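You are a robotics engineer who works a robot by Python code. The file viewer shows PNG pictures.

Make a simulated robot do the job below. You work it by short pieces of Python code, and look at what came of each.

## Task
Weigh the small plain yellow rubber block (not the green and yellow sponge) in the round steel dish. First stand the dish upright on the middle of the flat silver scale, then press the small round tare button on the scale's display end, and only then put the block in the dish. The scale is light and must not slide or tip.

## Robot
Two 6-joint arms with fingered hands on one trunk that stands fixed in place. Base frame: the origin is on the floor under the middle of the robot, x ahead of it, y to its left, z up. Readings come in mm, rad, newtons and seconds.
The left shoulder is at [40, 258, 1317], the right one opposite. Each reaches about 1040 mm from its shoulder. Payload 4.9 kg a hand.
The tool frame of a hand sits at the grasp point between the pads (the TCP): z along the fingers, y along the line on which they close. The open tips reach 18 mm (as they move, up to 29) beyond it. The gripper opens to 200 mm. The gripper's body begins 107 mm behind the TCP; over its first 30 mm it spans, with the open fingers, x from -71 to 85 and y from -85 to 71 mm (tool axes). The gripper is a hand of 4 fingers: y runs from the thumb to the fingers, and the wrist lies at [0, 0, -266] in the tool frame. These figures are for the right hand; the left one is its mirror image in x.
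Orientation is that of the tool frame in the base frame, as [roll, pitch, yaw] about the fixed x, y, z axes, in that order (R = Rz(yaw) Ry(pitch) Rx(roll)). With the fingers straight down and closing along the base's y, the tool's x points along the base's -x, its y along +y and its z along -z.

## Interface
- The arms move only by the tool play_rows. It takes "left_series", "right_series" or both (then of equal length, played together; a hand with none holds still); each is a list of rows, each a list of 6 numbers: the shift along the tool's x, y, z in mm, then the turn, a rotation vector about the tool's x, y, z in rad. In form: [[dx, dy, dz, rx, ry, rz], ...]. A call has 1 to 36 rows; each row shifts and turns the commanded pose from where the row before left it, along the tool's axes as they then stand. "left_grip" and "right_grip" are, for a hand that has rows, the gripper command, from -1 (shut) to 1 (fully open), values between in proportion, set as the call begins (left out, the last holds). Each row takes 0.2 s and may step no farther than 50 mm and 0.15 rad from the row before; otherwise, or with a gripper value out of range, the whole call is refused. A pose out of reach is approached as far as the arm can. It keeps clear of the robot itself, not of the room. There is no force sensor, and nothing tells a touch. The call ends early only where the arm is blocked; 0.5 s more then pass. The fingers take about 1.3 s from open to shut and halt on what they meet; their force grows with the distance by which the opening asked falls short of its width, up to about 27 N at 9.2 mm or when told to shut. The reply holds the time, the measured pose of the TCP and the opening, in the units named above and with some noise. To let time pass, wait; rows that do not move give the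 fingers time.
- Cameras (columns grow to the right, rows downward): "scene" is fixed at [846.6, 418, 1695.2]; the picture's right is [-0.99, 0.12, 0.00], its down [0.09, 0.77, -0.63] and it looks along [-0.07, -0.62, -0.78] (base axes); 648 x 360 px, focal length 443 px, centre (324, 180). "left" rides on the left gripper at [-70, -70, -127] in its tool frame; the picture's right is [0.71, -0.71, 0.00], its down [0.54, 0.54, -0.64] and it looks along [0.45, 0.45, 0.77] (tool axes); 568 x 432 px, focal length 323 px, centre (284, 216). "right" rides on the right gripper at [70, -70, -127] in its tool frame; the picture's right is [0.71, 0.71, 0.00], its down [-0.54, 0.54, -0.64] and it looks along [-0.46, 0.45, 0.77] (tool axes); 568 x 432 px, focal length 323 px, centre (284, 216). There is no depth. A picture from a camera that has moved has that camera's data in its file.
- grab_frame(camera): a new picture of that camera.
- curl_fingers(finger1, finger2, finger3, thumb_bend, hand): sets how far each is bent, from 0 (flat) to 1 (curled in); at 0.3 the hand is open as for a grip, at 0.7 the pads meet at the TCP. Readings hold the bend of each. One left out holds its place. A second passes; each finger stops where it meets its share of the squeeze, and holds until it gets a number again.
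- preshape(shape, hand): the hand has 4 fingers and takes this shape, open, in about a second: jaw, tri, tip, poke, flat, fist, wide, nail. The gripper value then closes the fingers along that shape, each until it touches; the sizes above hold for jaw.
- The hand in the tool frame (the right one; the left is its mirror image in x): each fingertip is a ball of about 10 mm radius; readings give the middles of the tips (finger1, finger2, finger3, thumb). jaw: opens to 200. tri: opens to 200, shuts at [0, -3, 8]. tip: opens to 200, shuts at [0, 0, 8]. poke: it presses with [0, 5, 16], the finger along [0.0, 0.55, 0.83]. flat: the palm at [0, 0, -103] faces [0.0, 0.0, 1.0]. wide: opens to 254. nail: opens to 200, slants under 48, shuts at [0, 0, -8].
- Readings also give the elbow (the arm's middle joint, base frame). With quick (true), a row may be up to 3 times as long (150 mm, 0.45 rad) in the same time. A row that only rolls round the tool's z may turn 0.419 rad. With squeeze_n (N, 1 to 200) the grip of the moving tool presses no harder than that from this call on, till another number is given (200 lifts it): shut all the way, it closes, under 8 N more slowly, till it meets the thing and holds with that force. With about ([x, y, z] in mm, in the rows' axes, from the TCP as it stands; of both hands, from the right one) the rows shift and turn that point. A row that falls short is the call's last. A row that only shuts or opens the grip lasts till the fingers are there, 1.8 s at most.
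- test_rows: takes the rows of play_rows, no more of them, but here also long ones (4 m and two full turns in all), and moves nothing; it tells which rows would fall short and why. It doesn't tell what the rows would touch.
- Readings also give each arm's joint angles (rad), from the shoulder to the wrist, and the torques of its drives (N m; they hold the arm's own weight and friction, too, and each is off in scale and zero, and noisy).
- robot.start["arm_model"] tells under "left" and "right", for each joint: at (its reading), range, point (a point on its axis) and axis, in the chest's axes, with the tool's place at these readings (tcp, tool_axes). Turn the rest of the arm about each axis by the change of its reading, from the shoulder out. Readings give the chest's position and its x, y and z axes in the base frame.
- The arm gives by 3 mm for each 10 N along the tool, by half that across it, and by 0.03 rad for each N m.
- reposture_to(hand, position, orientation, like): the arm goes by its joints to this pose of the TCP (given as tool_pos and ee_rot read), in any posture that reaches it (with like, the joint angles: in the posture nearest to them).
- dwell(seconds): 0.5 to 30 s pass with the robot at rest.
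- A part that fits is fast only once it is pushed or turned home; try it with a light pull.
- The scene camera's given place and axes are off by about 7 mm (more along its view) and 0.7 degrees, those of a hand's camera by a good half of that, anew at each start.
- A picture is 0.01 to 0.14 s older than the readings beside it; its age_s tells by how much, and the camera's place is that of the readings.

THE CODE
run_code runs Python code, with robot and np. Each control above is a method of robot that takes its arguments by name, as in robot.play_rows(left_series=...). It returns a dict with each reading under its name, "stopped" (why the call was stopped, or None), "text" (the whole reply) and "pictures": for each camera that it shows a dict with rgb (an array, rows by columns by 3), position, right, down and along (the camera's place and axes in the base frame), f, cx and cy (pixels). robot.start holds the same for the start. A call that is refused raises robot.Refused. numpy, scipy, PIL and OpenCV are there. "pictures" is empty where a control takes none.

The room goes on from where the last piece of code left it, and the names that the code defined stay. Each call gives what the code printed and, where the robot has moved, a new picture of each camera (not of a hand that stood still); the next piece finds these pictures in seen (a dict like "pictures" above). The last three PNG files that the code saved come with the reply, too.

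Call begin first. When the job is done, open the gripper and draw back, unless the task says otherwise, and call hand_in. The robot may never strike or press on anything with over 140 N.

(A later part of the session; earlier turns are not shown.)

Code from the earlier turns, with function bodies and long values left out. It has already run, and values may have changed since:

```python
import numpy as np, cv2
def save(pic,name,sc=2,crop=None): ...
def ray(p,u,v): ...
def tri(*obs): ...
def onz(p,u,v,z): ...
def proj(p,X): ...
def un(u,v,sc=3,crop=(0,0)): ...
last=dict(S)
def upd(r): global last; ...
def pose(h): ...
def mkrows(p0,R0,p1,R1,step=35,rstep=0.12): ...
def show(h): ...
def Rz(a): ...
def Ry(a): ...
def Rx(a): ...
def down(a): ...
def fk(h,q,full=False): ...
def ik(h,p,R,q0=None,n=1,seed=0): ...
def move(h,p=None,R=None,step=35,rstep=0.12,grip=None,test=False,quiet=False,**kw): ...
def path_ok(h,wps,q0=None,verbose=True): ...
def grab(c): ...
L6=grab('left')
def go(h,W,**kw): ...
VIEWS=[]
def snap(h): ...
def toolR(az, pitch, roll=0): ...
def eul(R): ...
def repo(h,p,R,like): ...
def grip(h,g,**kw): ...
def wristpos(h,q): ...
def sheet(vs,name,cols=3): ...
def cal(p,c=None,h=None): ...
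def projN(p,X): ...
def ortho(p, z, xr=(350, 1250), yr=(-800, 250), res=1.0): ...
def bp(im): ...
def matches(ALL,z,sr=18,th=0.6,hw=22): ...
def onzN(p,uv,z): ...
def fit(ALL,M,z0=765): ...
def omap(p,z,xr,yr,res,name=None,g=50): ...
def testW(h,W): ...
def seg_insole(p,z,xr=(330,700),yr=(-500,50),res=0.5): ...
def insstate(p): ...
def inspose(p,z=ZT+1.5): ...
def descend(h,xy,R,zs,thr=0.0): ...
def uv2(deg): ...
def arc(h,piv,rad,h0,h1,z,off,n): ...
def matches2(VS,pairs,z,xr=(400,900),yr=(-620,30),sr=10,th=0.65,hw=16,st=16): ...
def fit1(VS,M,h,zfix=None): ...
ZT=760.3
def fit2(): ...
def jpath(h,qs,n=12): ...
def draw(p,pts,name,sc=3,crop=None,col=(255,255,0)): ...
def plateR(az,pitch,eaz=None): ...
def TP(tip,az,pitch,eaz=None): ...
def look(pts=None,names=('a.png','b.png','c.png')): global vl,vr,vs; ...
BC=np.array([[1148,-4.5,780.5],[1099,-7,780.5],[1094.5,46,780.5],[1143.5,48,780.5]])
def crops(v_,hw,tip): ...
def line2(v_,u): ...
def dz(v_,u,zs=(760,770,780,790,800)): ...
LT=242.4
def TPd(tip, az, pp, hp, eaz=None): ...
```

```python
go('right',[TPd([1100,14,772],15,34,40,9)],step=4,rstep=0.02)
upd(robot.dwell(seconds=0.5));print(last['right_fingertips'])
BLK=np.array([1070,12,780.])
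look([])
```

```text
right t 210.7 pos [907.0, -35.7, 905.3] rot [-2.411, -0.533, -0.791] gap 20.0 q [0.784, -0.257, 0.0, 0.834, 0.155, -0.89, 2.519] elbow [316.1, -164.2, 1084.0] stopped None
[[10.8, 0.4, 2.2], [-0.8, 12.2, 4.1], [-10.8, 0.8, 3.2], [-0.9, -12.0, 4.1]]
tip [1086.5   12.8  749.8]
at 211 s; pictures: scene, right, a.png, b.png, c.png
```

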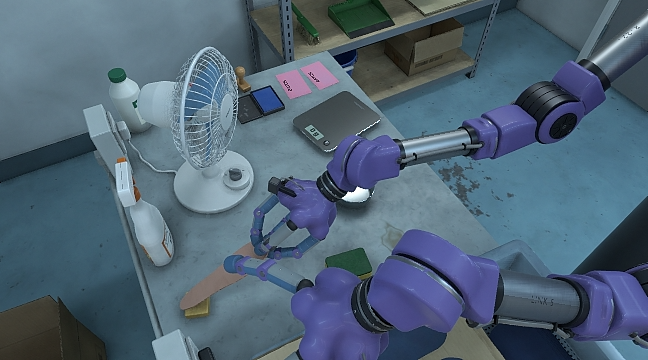

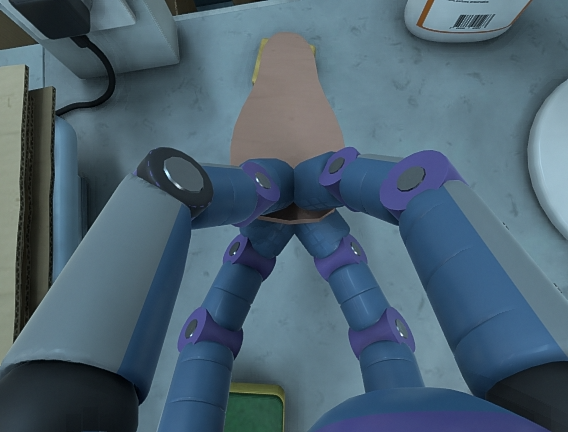

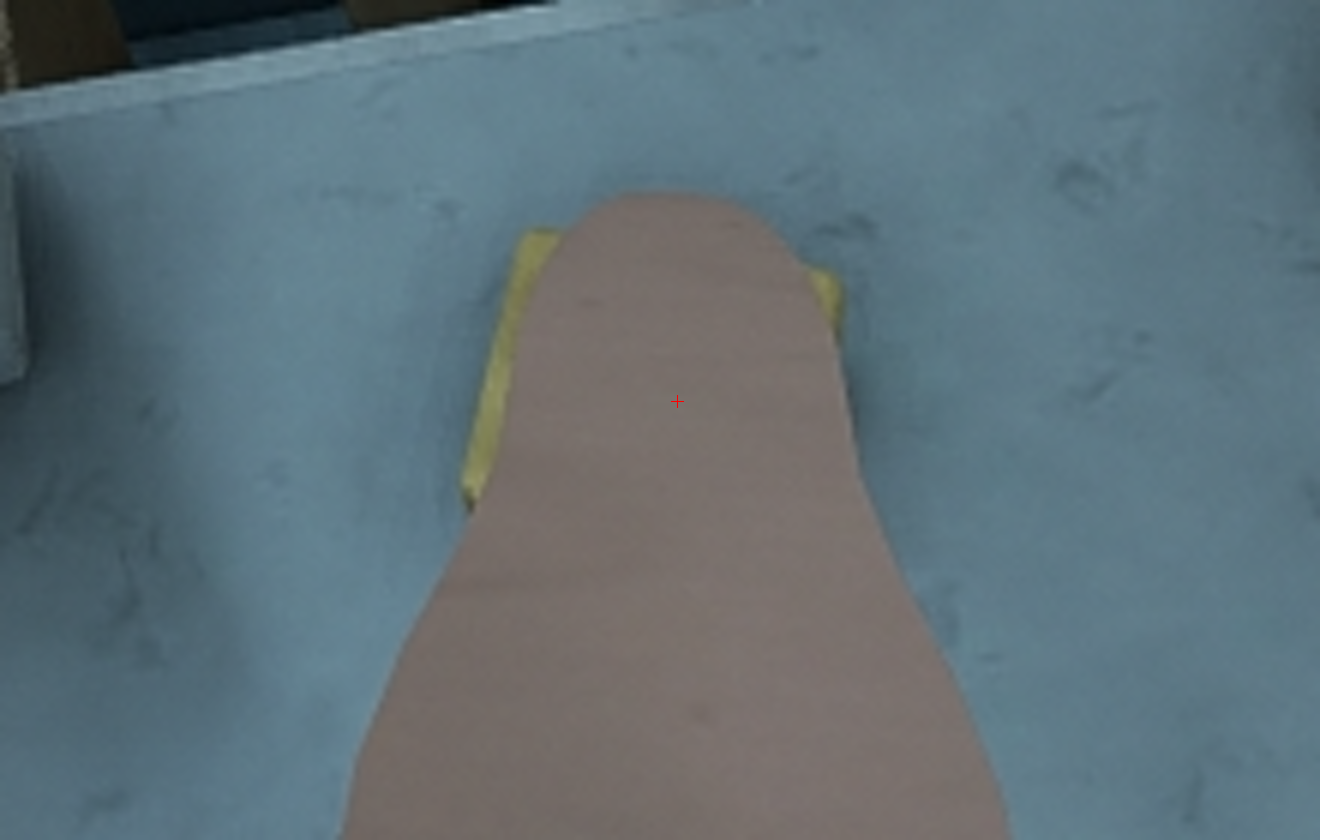

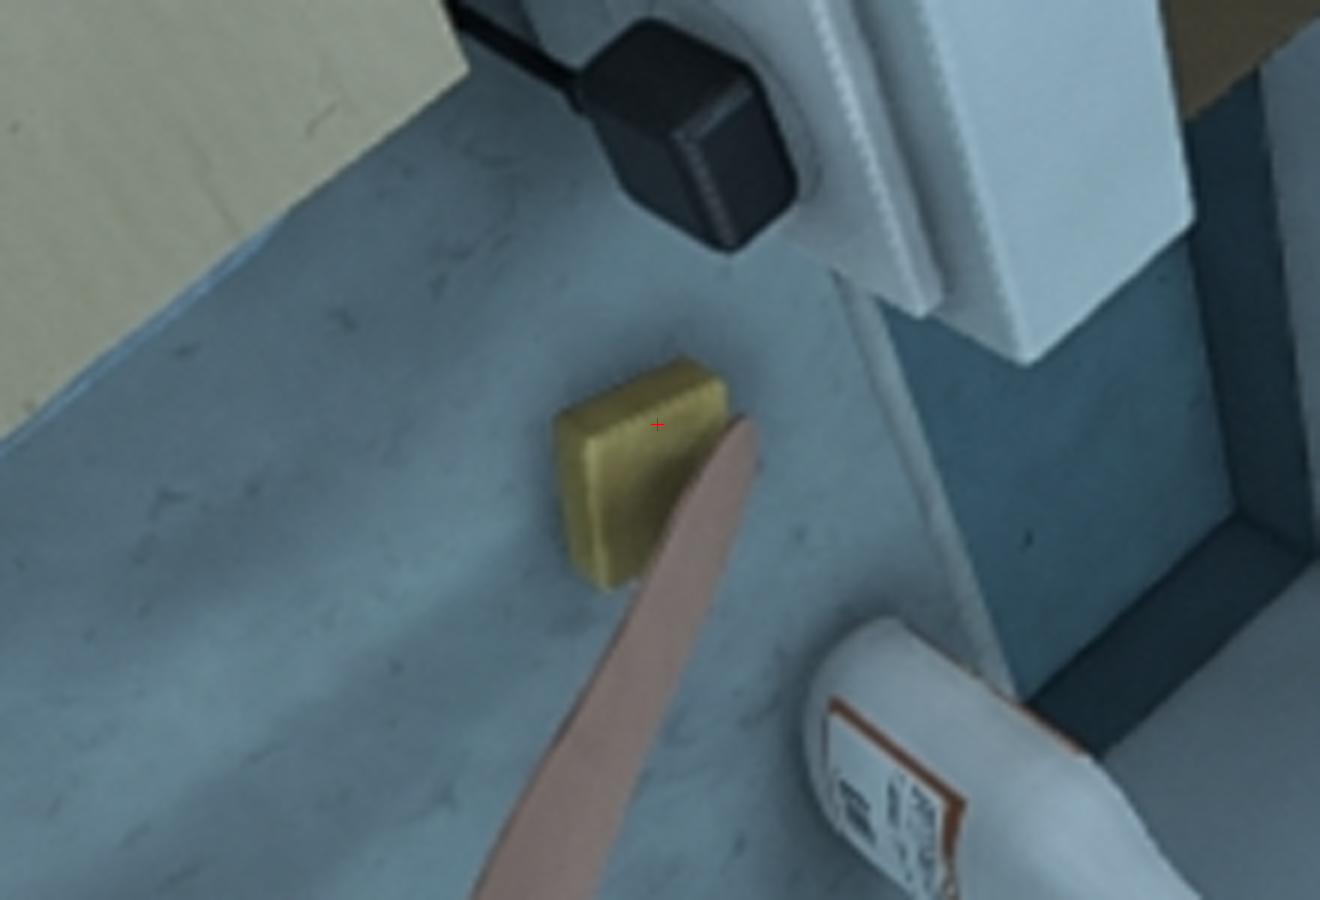

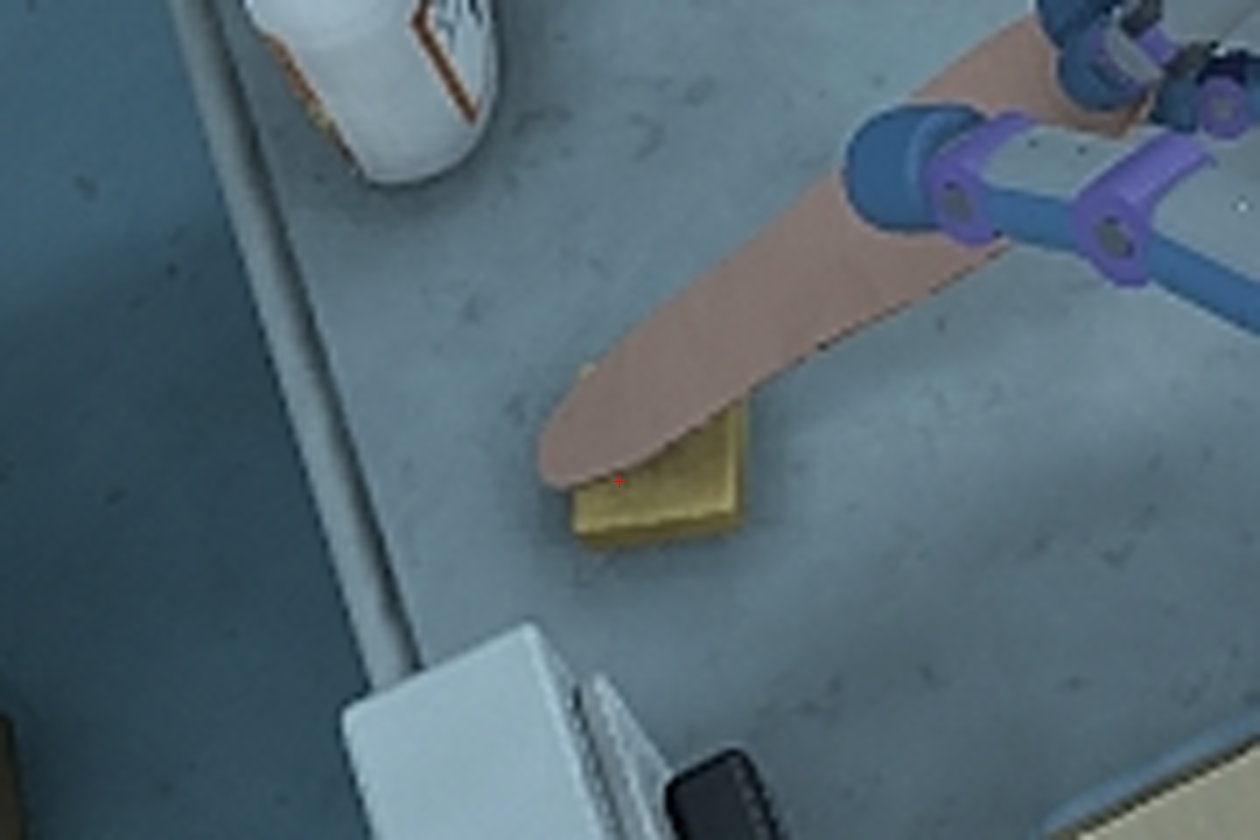

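```python
go('right',[TPd([1102,14,776],15,34,34,9),TPd([1104,14,820],15,30,30,9)],step=6,rstep=0.04)
def blockpose(views,z=780.3,guess=None):
    # fit a 50x53x20 box silhouette to the yellow mask in several views
    from scipy.optimize import minimize
    ms=[]
    for v_ in views:
        f=np.asarray(v_['rgb']).astype(float);m=np.clip(((f[...,0]+f[...,1])/2-f[...,2]+8)/22,0,1)*(f[...,1]>f[...,0]-6)
        ms.append(m)
    def cost(x):
        R=Rz(x[2]);C=np.array([[i*24.7,j*26.3,k] for i in(-1,1) for j in(-1,1) for k in (ZT,z)])@R.T+[x[0],x[1],0];c_=0
        for v_,m in zip(views,ms):
            cv=cal(v_);uv=projN(cv,C);u0=projN(cv,[guess[0],guess[1],770]);hw=int(cv['f']*62/np.linalg.norm(cv['position']-[guess[0],guess[1],770]))
            x0,y0=max(int(u0[0])-hw,0),max(int(u0[1])-hw,0);sub=m[y0:y0+2*hw,x0:x0+2*hw]
            im=np.zeros((sub.shape[0]*8,sub.shape[1]*8),np.uint8)
            cv2.fillConvexPoly(im,cv2.convexHull(np.round(((uv-[x0,y0]+.5)*8-.5)*4).astype(np.int32)),255,shift=2)
            im=cv2.resize(im,sub.shape[::-1],interpolation=cv2.INTER_AREA)/255;c_+=((im-sub)**2).sum()/sub.size
        return c_
    best=min((minimize(cost,[guess[0],guess[1],guess[2]+d],method='Nelder-Mead',options=dict(initial_simplex=np.array([guess[0],guess[1],guess[2]+d])+np.vstack([np.zeros(3),np.eye(3)*6]),xatol=.1,fatol=1e-6)) for d in(-10,0,10)),key=lambda s:s.fun)
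    print('block',best.x.round(1),round(best.fun,4));return best.x
look([])
bx=blockpose([vl],guess=[1065,12,0]);blockpose([vs],guess=[1065,12,0]);blockpose([L6],guess=[1121,20,5]);
```

```text
right t 214.0 pos [900.6, -37.7, 939.1] rot [-2.239, -0.623, -0.881] gap 20.4 q [0.658, -0.269, 0.0, 1.033, 0.159, -0.782, 2.407] elbow [286.7, -158.2, 1053.9] stopped None
tip [1103.1   15.8  817.1]
block [1067.1   13.3    1.2] 0.0054
block [1068.    13.4    1. ] 0.1034
block [1122.3   19.8    5.5] 0.0445
at 214 s; pictures: scene, right, a.png, b.png, c.png
```

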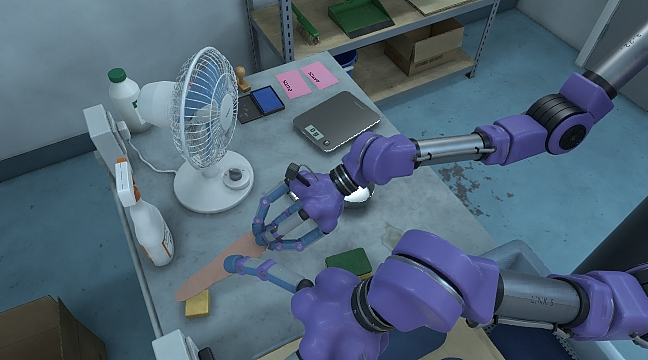

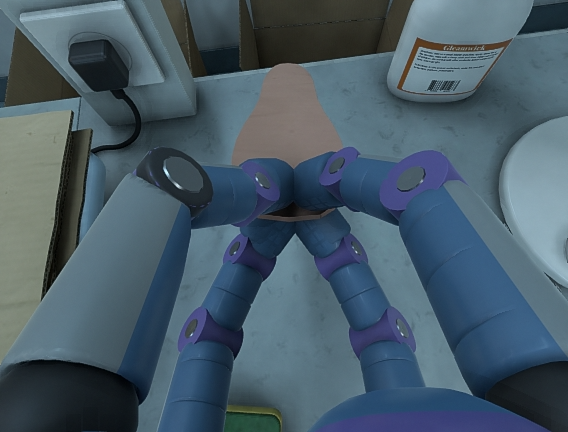

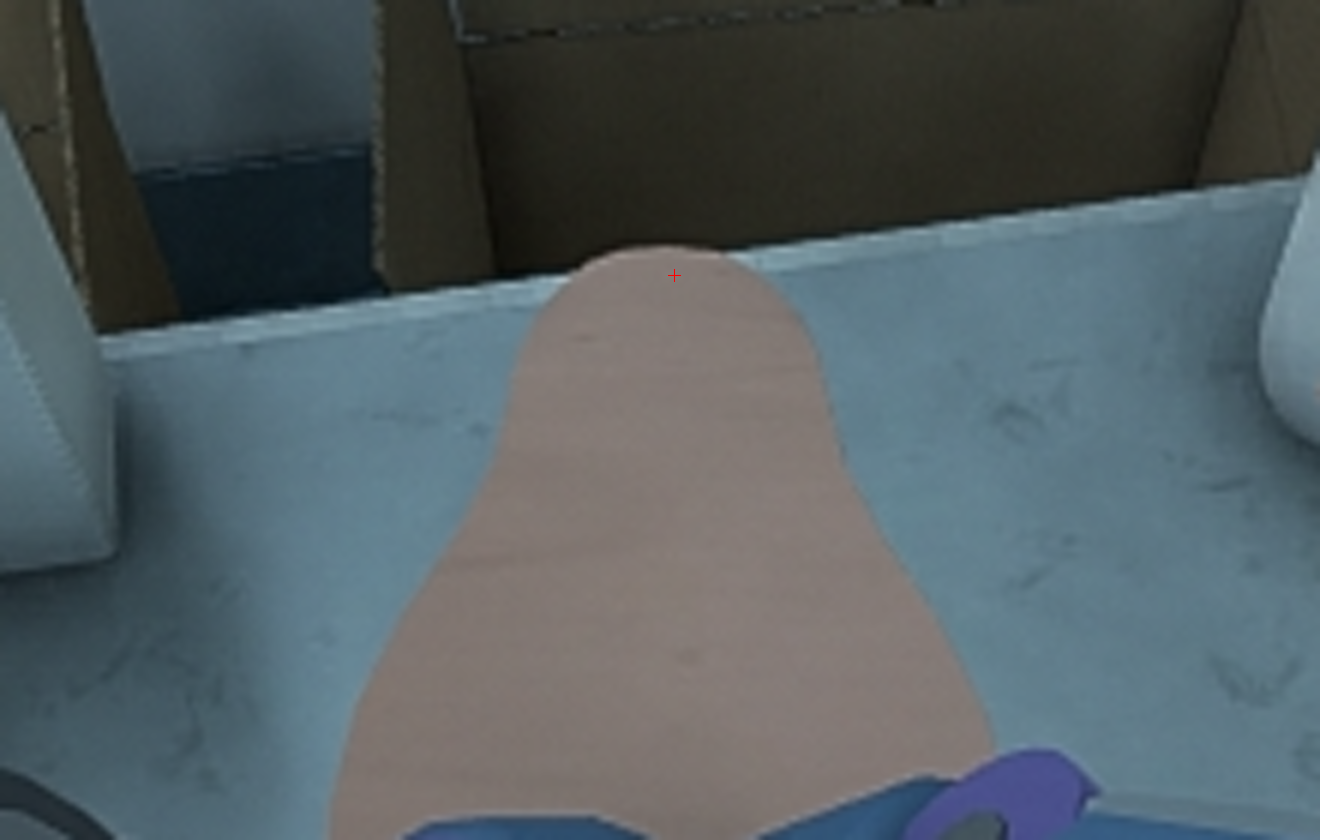

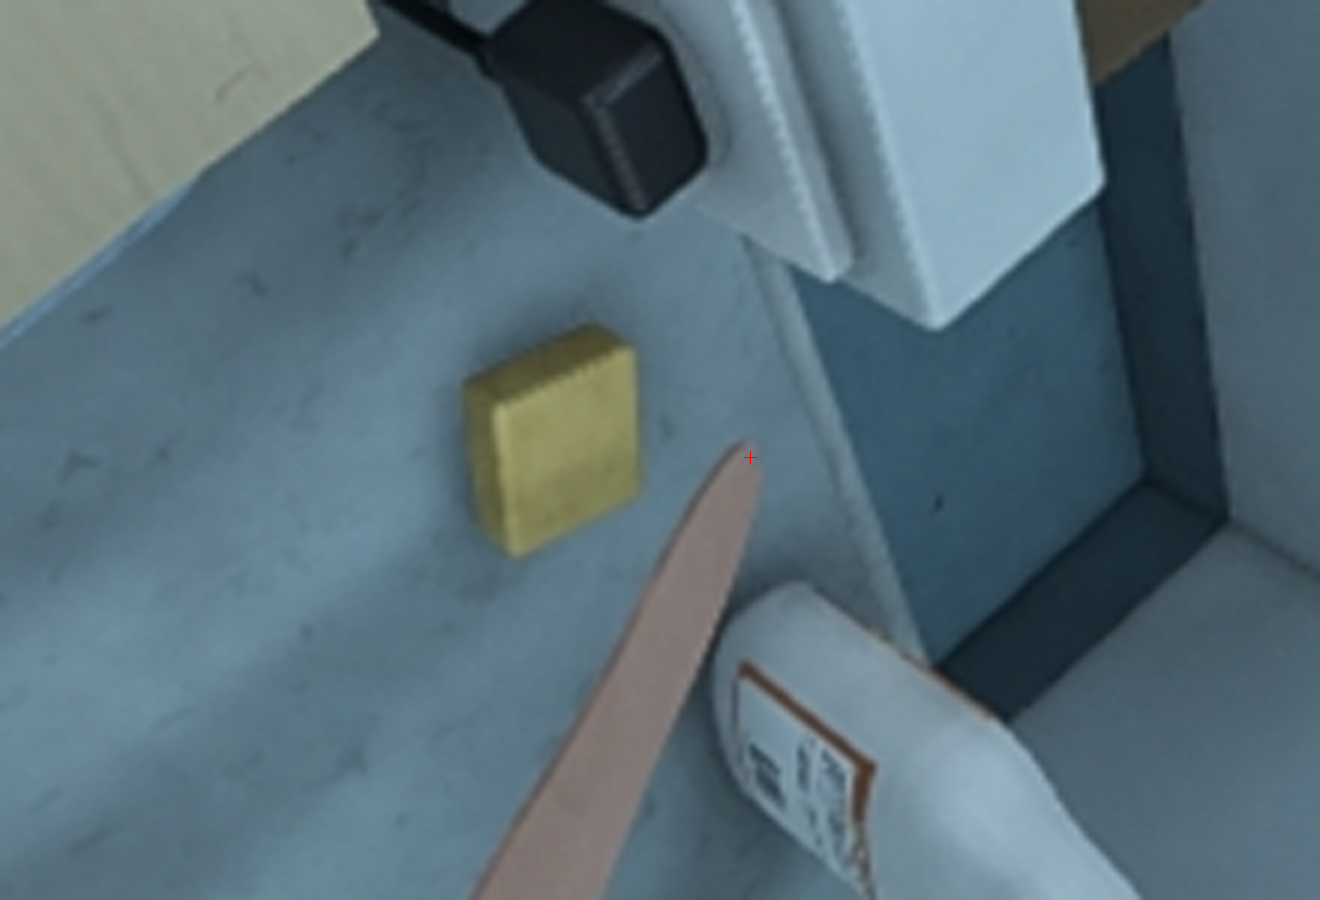

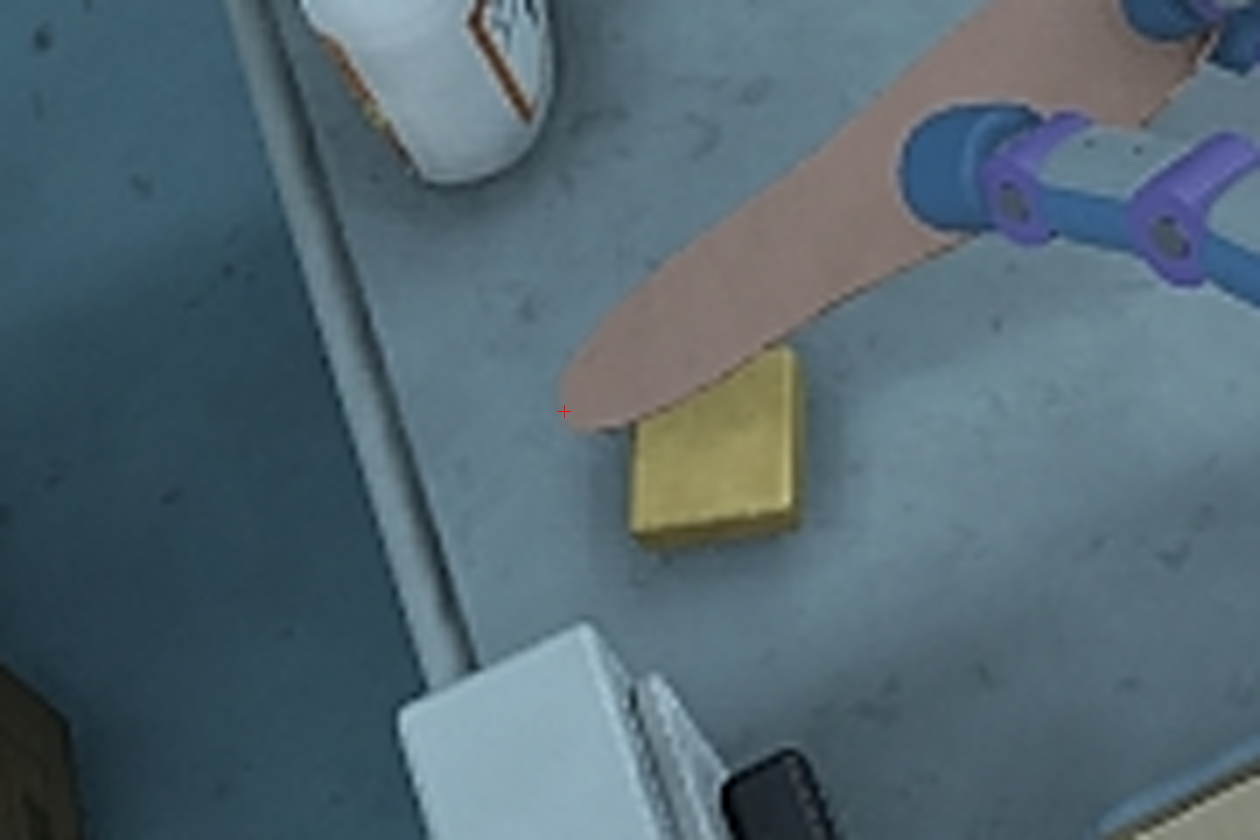

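```python
omap(VIEWS[5],ZT+2,(560,900),(-330,40),0.3,'a.png');omap(VIEWS[5],ZT+30,(560,900),(-330,40),0.3,'b.png')
for xy in ((650,-130),(670,-125),(640,-150),(700,-120)):
    print(xy);testW('right',[TPd([1000,-15,800],22,48,48,12),TPd([800,-100,800],25,60,60),([xy[0],xy[1]-60,900],Ry(-15)@down(-100)),([xy[0],xy[1],830],down(-100)),([xy[0],xy[1],779],down(-100))])
```

```text
(650, -130)
right hand would fall short: row 4, 5 (row 4: the arm would meet the robot's body; short by 85.0 mm and 0.227 rad; another posture of the arm reaches the last pose)
(670, -125)
every row is in reach
(640, -150)
every row is in reach
(700, -120)
every row is in reach
at 214 s; pictures: scene, a.png, b.png
```

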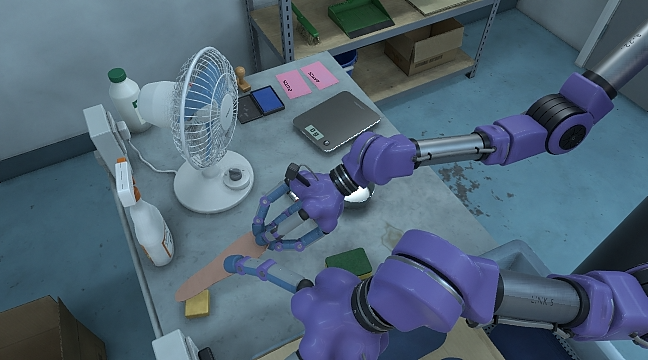

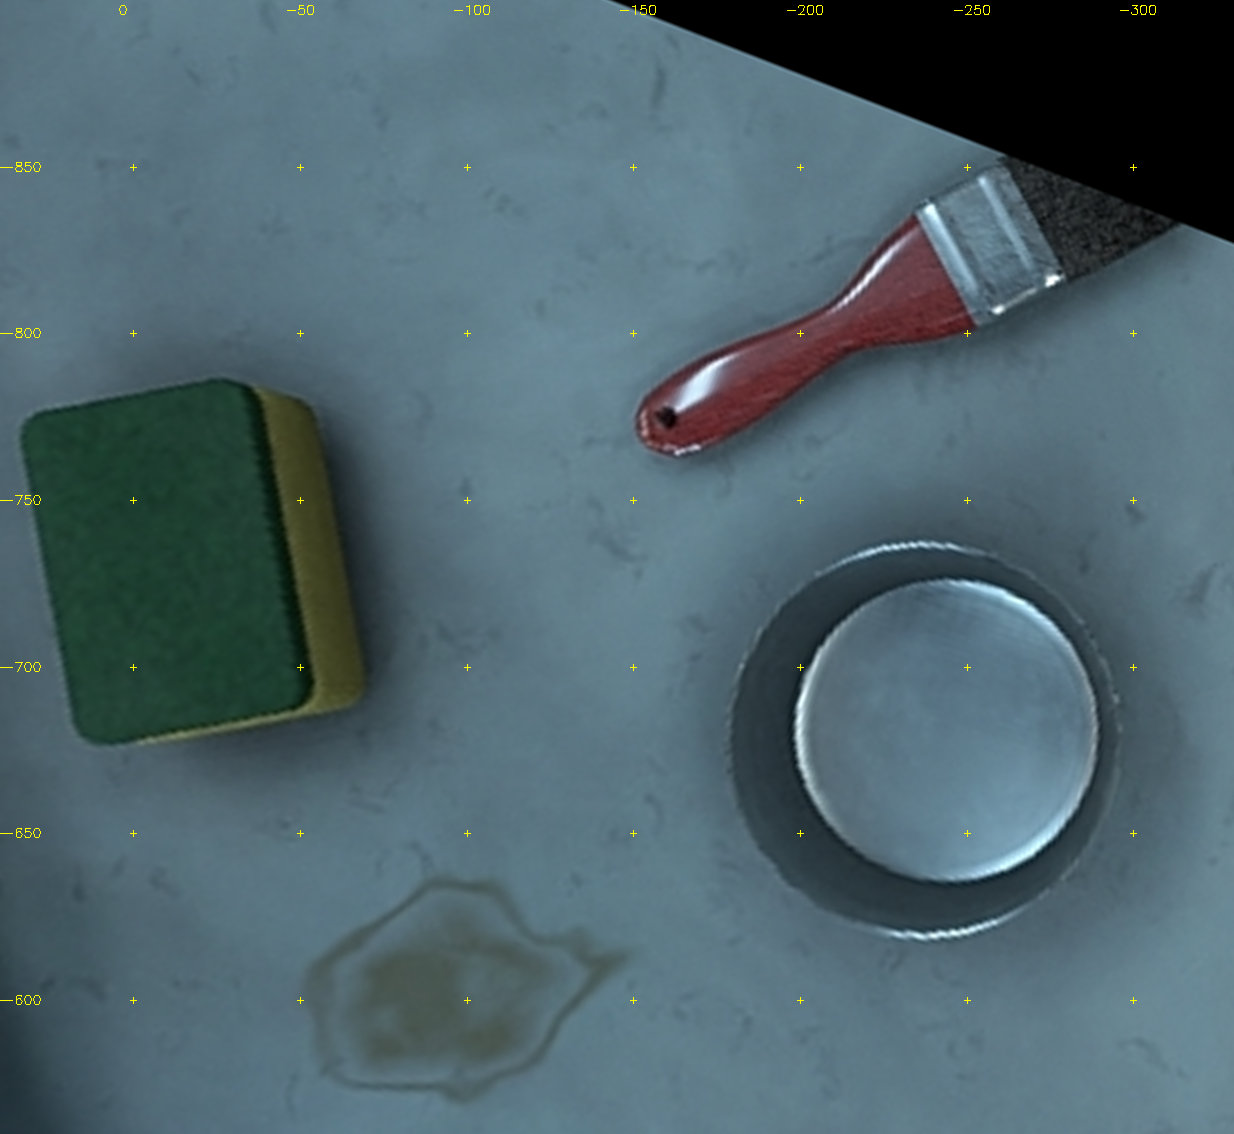

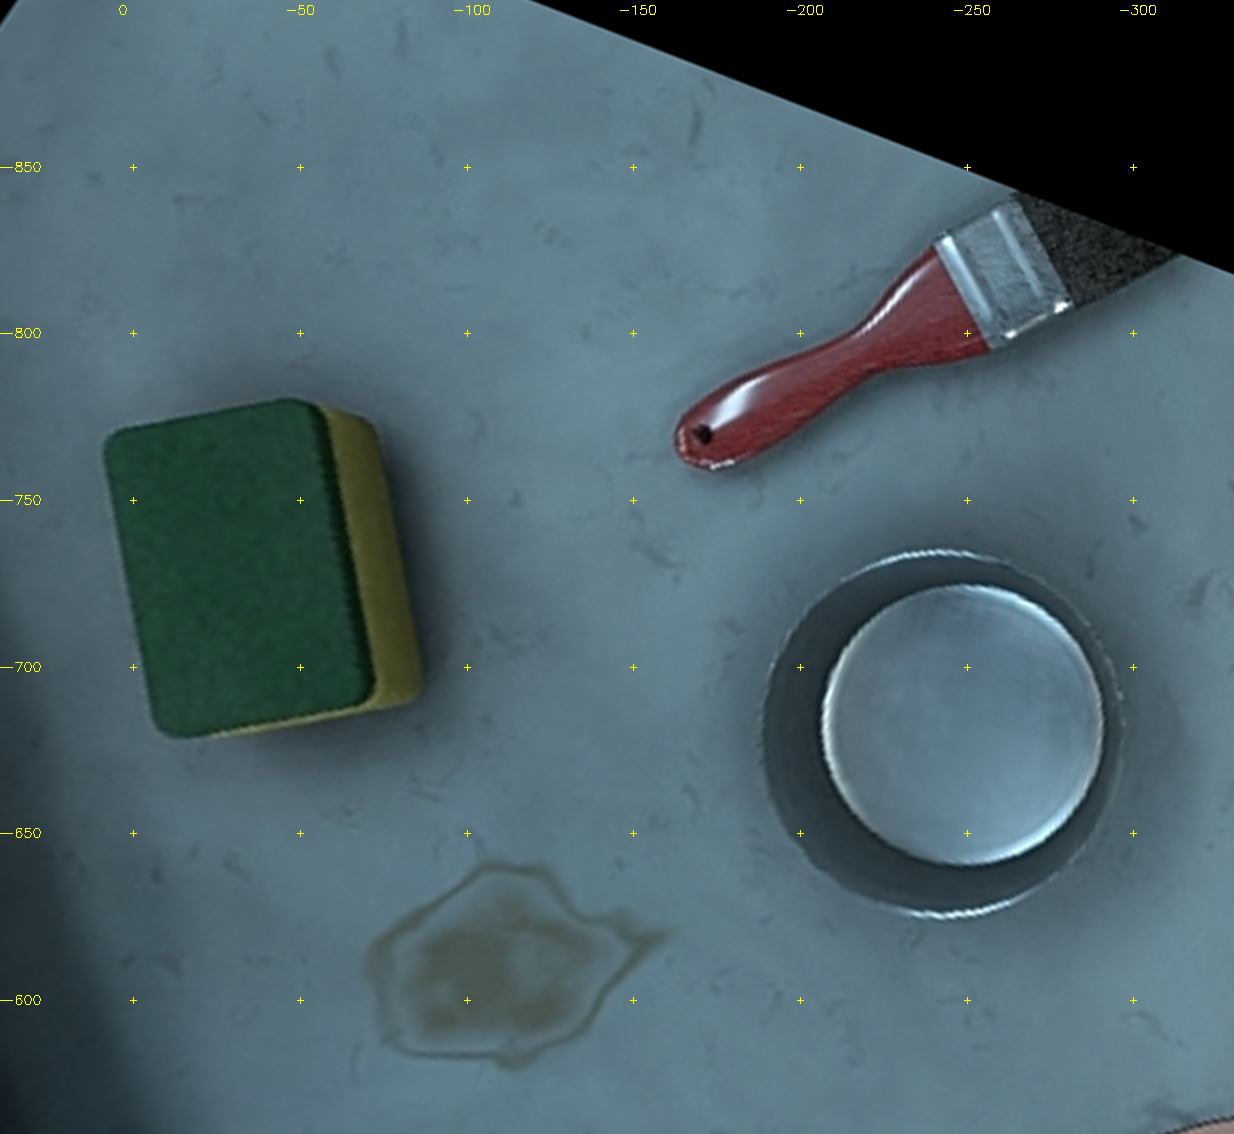

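```python
go('right',[TPd([1113,26,800],20,36,36.5,12),TPd([1113,26,766.5],20,37,37.5,12)],step=5,rstep=0.03)
go('right',[TPd([1108,24,766.5],20,37,41.5,12)],step=2,rstep=0.02)
go('right',[TPd([1015,-12,766],22,45,49.5,22)],step=5,rstep=0.02)
upd(robot.dwell(seconds=0.5));print(last['right_fingertips'])
BLK=np.array([980,-25,780.])
look([]);bx=blockpose([vl],guess=[978,-23,15])
```

```text
right t 217.6 pos [931.1, -38.7, 909.3] rot [-2.358, -0.536, -0.743] gap 20.5 q [0.88, -0.209, 0.0, 0.668, 0.312, -0.773, 2.332] elbow [340.4, -179.4, 1112.0] stopped None
right t 218.9 pos [926.4, -40.4, 911.0] rot [-2.425, -0.497, -0.715] gap 20.0 q [0.911, -0.211, 0.0, 0.649, 0.305, -0.867, 2.4] elbow [349.8, -178.2, 1117.0] stopped None
right t 222.8 pos [856.5, -73.7, 935.5] rot [-2.598, -0.476, -0.535] gap 20.6 q [0.726, -0.206, 0.0, 1.1, 0.431, -1.365, 2.436] elbow [306.1, -184.8, 1066.3] stopped None
[[11.6, -1.0, 2.8], [-0.6, 11.3, 3.0], [-10.2, 0.4, 3.3], [-0.9, -12.0, 4.1]]
tip [1002.1  -14.8  751.3]
block [976.2 -26.2  18. ] 0.0563
at 223 s; pictures: scene, right, a.png, b.png, c.png
```

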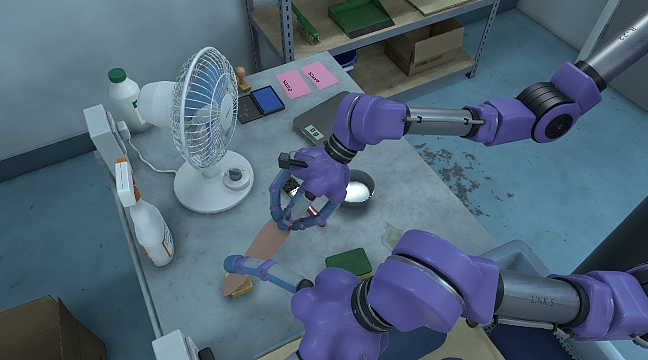

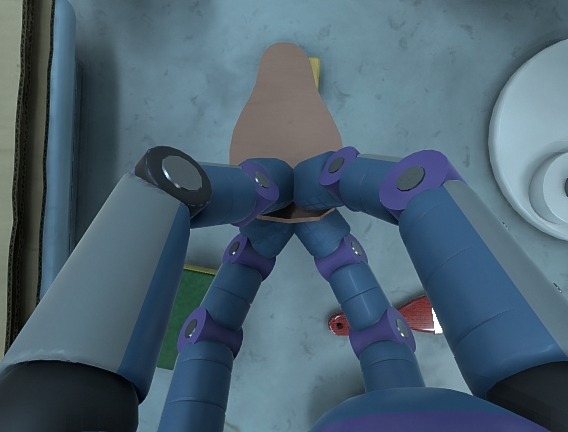

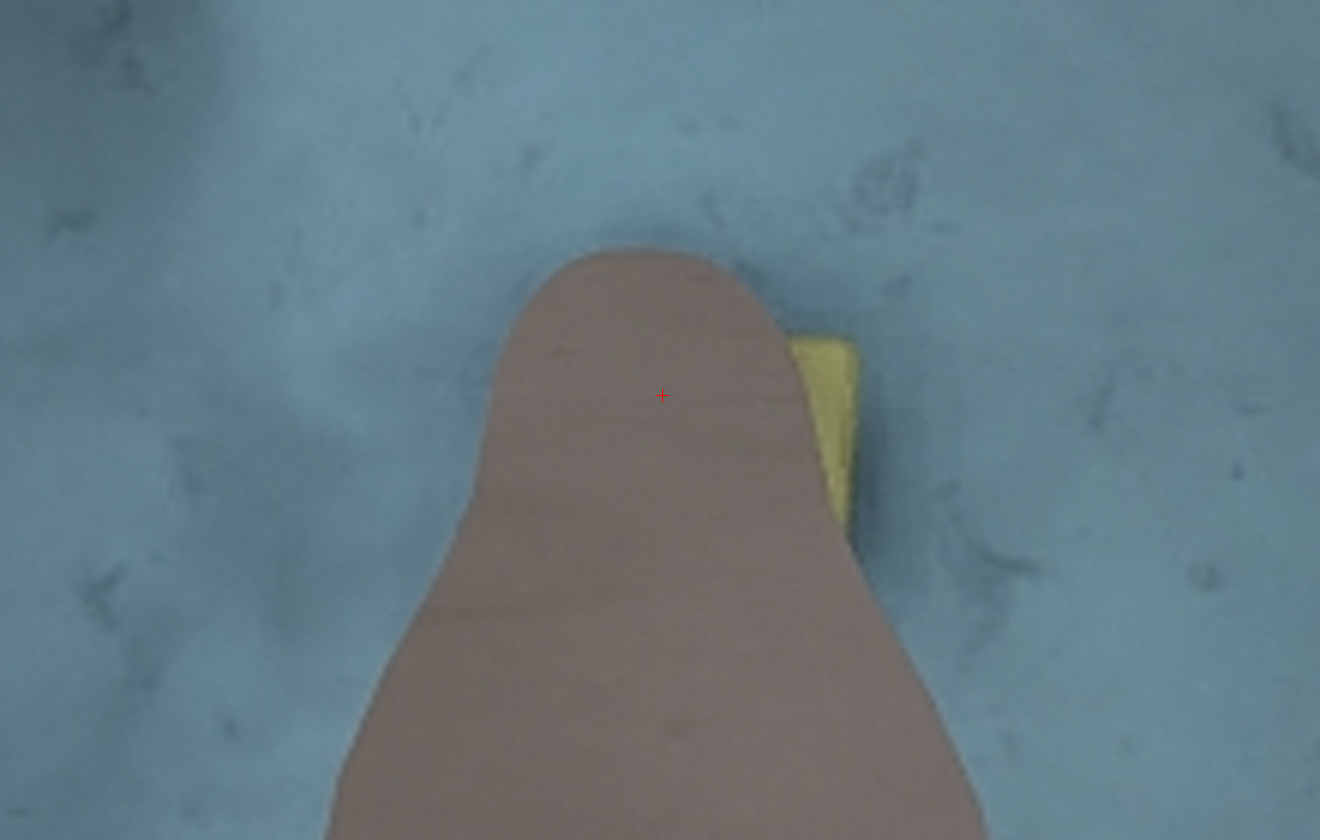

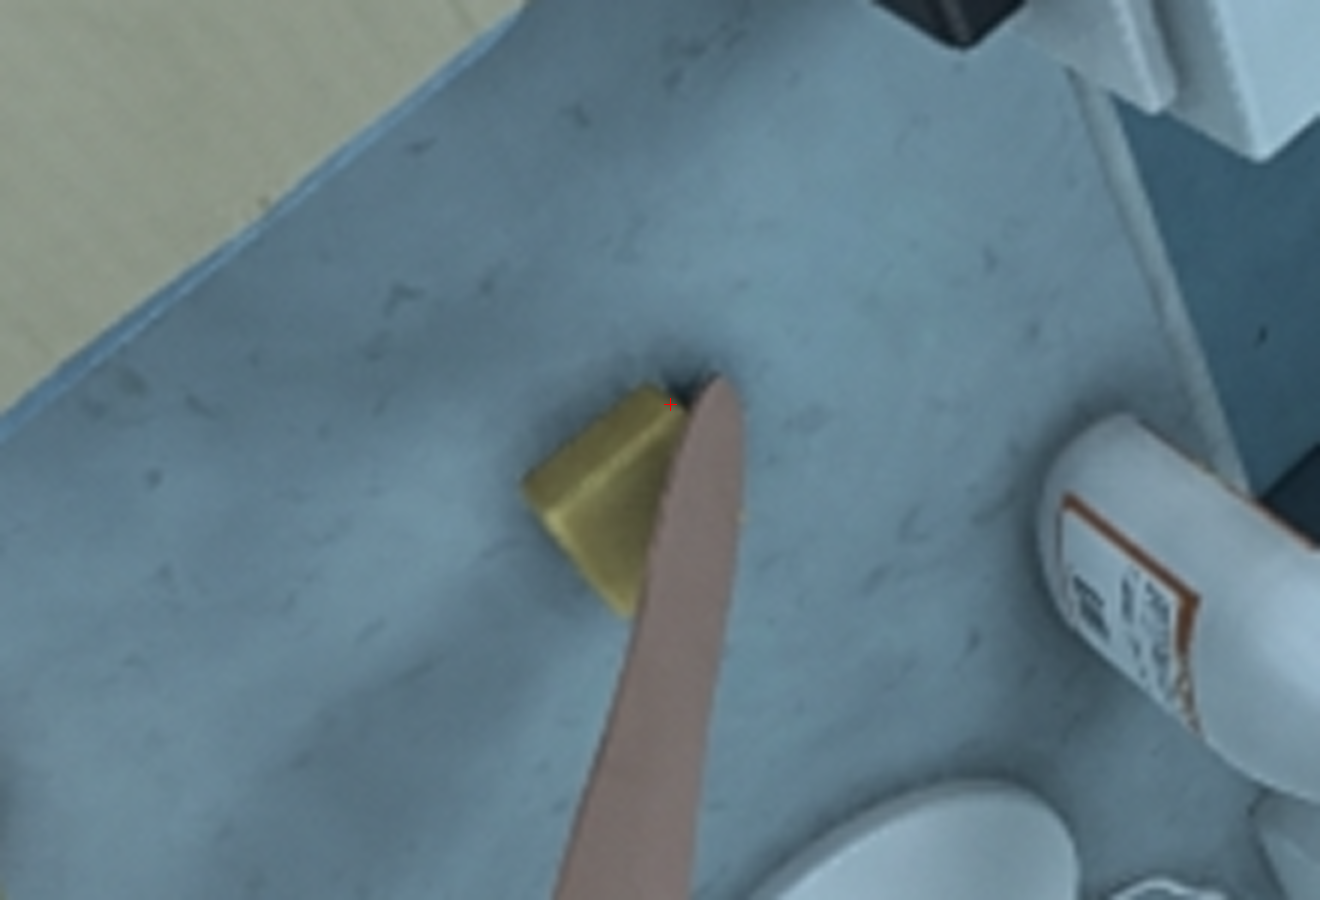

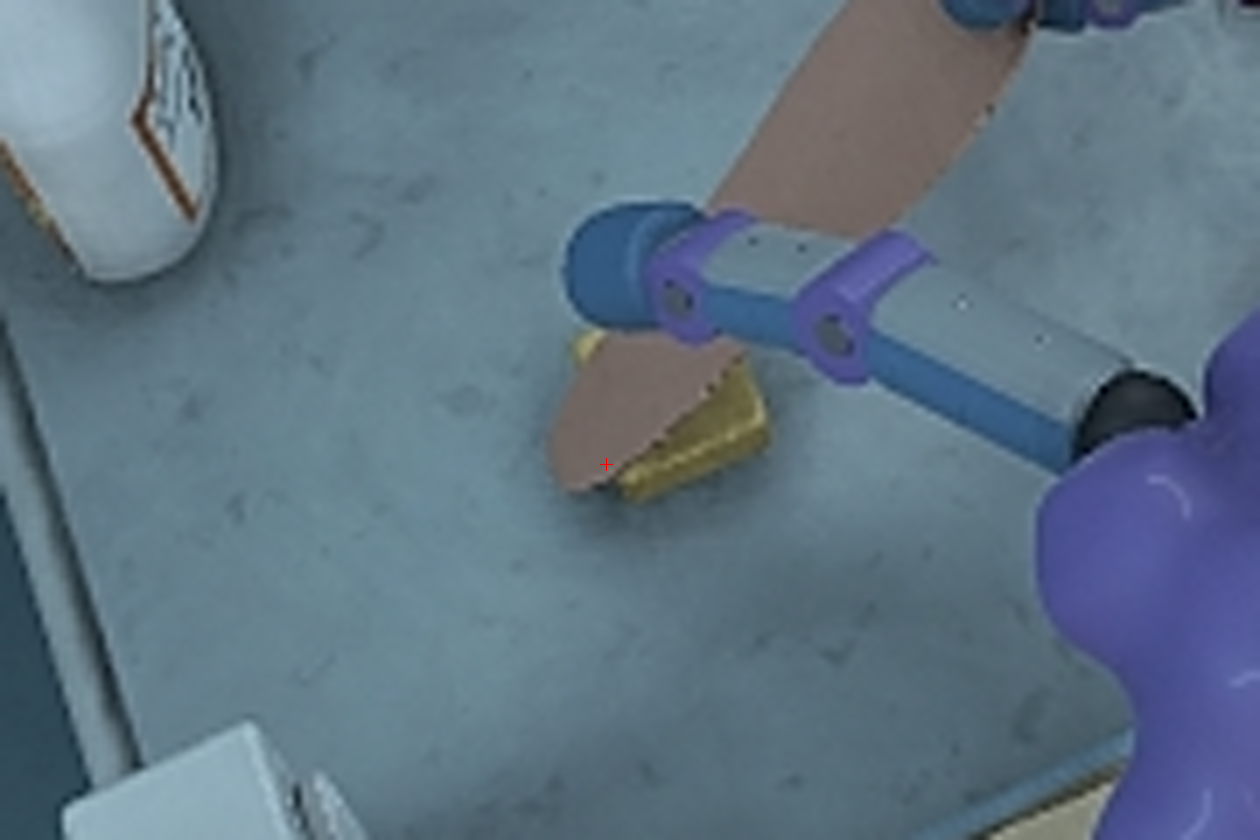

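```python
W=[TPd([885,-62,766],23,50,54.5,22)]
testW('right',W+[TPd([697,-133,766],25,55,59.5,22)])
go('right',W,step=6,rstep=0.02)
upd(robot.dwell(seconds=0.5));print(last['right_fingertips'])
BLK=np.array([848,-75,780.])
look([]);bx=blockpose([vl],guess=[848,-75,20])
```

```text
right hand would fall short: row 2 (row 2: the arm would meet the robot's body; short by 120.0 mm and 0.07 rad; another posture of the arm reaches the last pose)
right t 228.0 pos [741.9, -122.4, 949.4] rot [-2.678, -0.416, -0.49] gap 20.8 q [0.475, -0.192, 0.0, 1.593, 0.602, -1.808, 2.571] elbow [237.2, -185.1, 1004.4] stopped None
[[11.6, -1.0, 2.8], [-0.6, 11.3, 3.0], [-10.2, 0.4, 3.3], [-0.9, -12.0, 4.1]]
tip [870.2 -68.  751.1]
block [844.4 -79.1   8.3] 0.0813
at 229 s; pictures: scene, right, a.png, b.png, c.png
```

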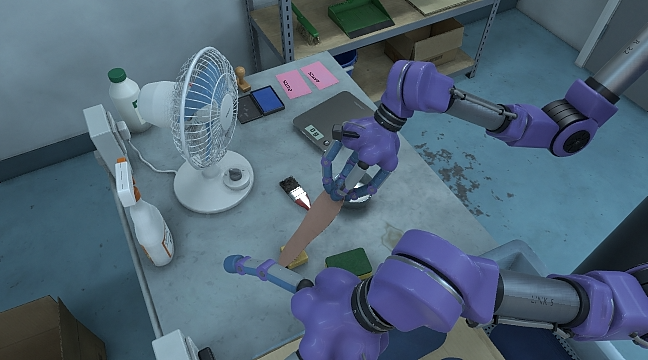

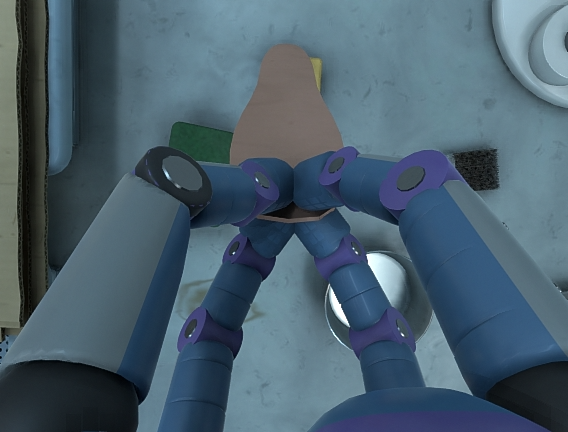

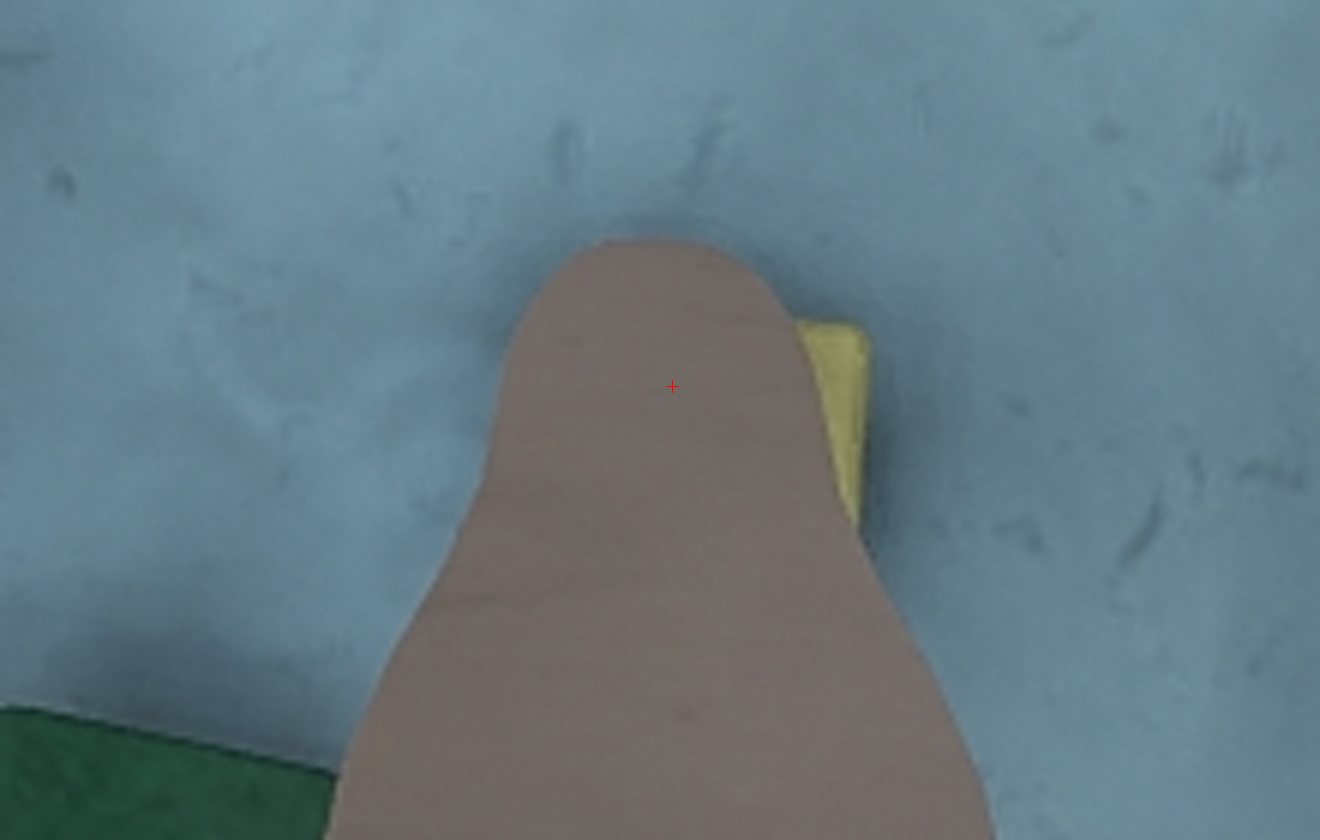

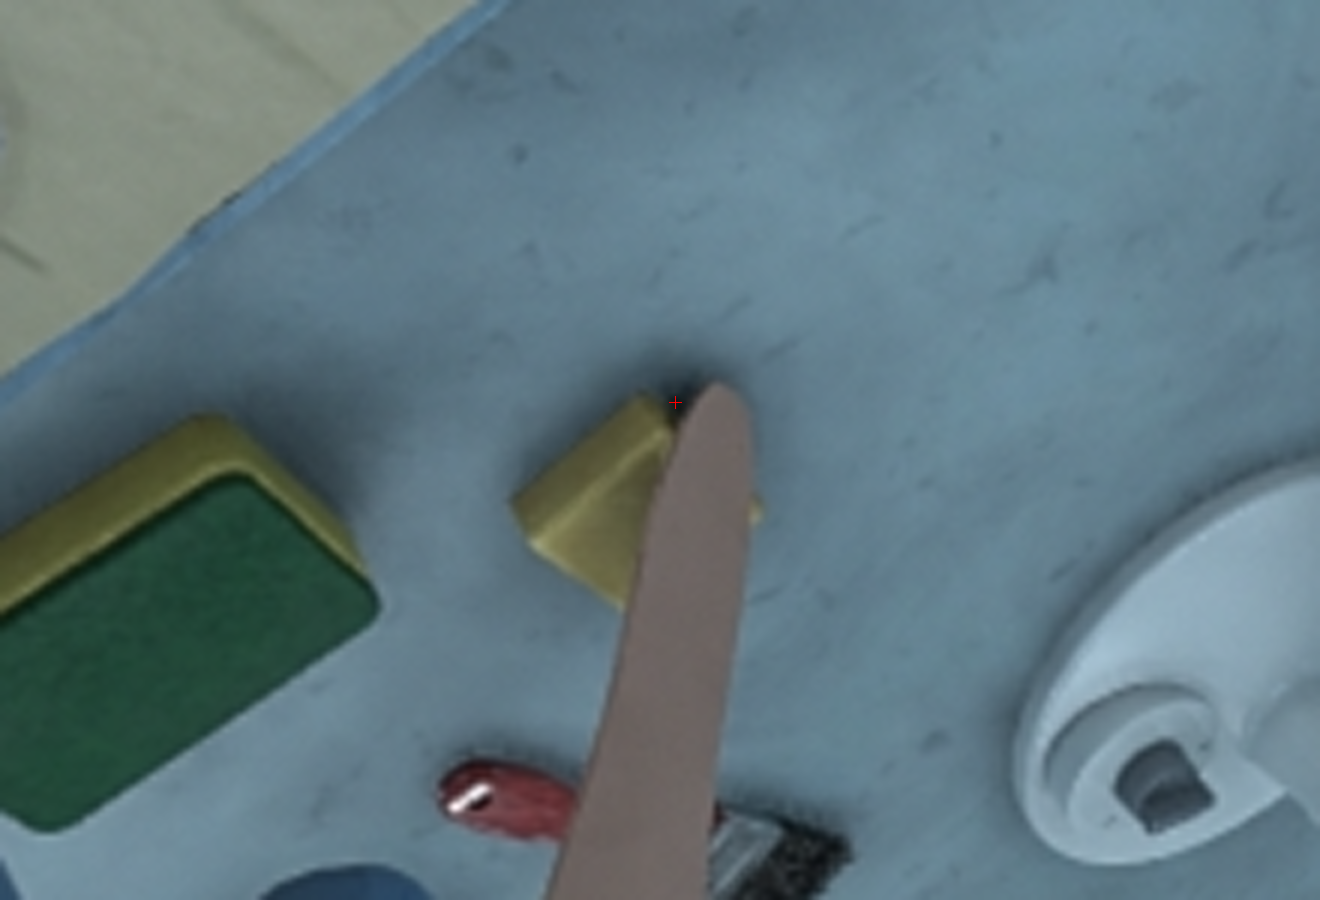

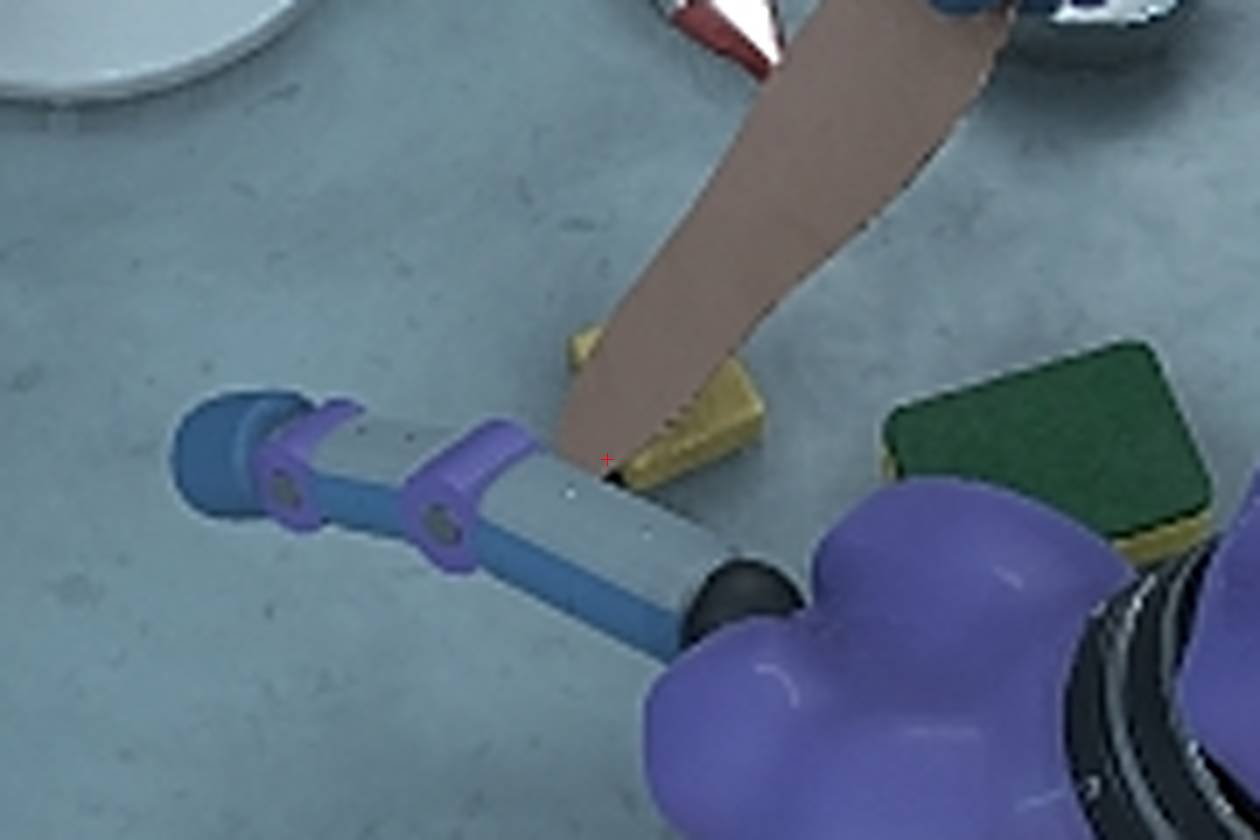

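```python
W=[TPd([811,-85,766],30,51,55.5,20),TPd([700,-124,766],33,53,57.5,22)]
path_ok('right',W);t=testW('right',W)
if t.startswith('every'):
    go('right',W[:1],step=5,rstep=0.02)
    upd(robot.dwell(seconds=0.5));print(last['right_fingertips'])
    BLK=np.array([772,-105,780.]);look([])
```

```text
[ 678.89  -161.274  954.38 ] [ 0.356 -0.07   0.     1.805  0.875 -1.99   2.712] worst 0 elbow [ 200. -232.  979.]
[ 577.655 -203.452  959.589] [ 0.16   0.115  0.     2.103  1.169 -2.168  2.89 ] worst 0 elbow [ 131. -301.  956.]
every row is in reach
right t 232.0 pos [680.4, -160.8, 953.5] rot [-2.642, -0.342, -0.49] gap 20.1 q [0.361, -0.072, 0.0, 1.798, 0.876, -1.995, 2.712] elbow [203.3, -230.4, 979.8] stopped None
[[11.6, -1.0, 2.8], [-0.6, 11.3, 3.0], [-10.8, 1.0, 3.3], [-0.9, -12.0, 4.1]]
tip [798.1 -91.9 753. ]
at 233 s; pictures: scene, right, a.png, b.png, c.png
```

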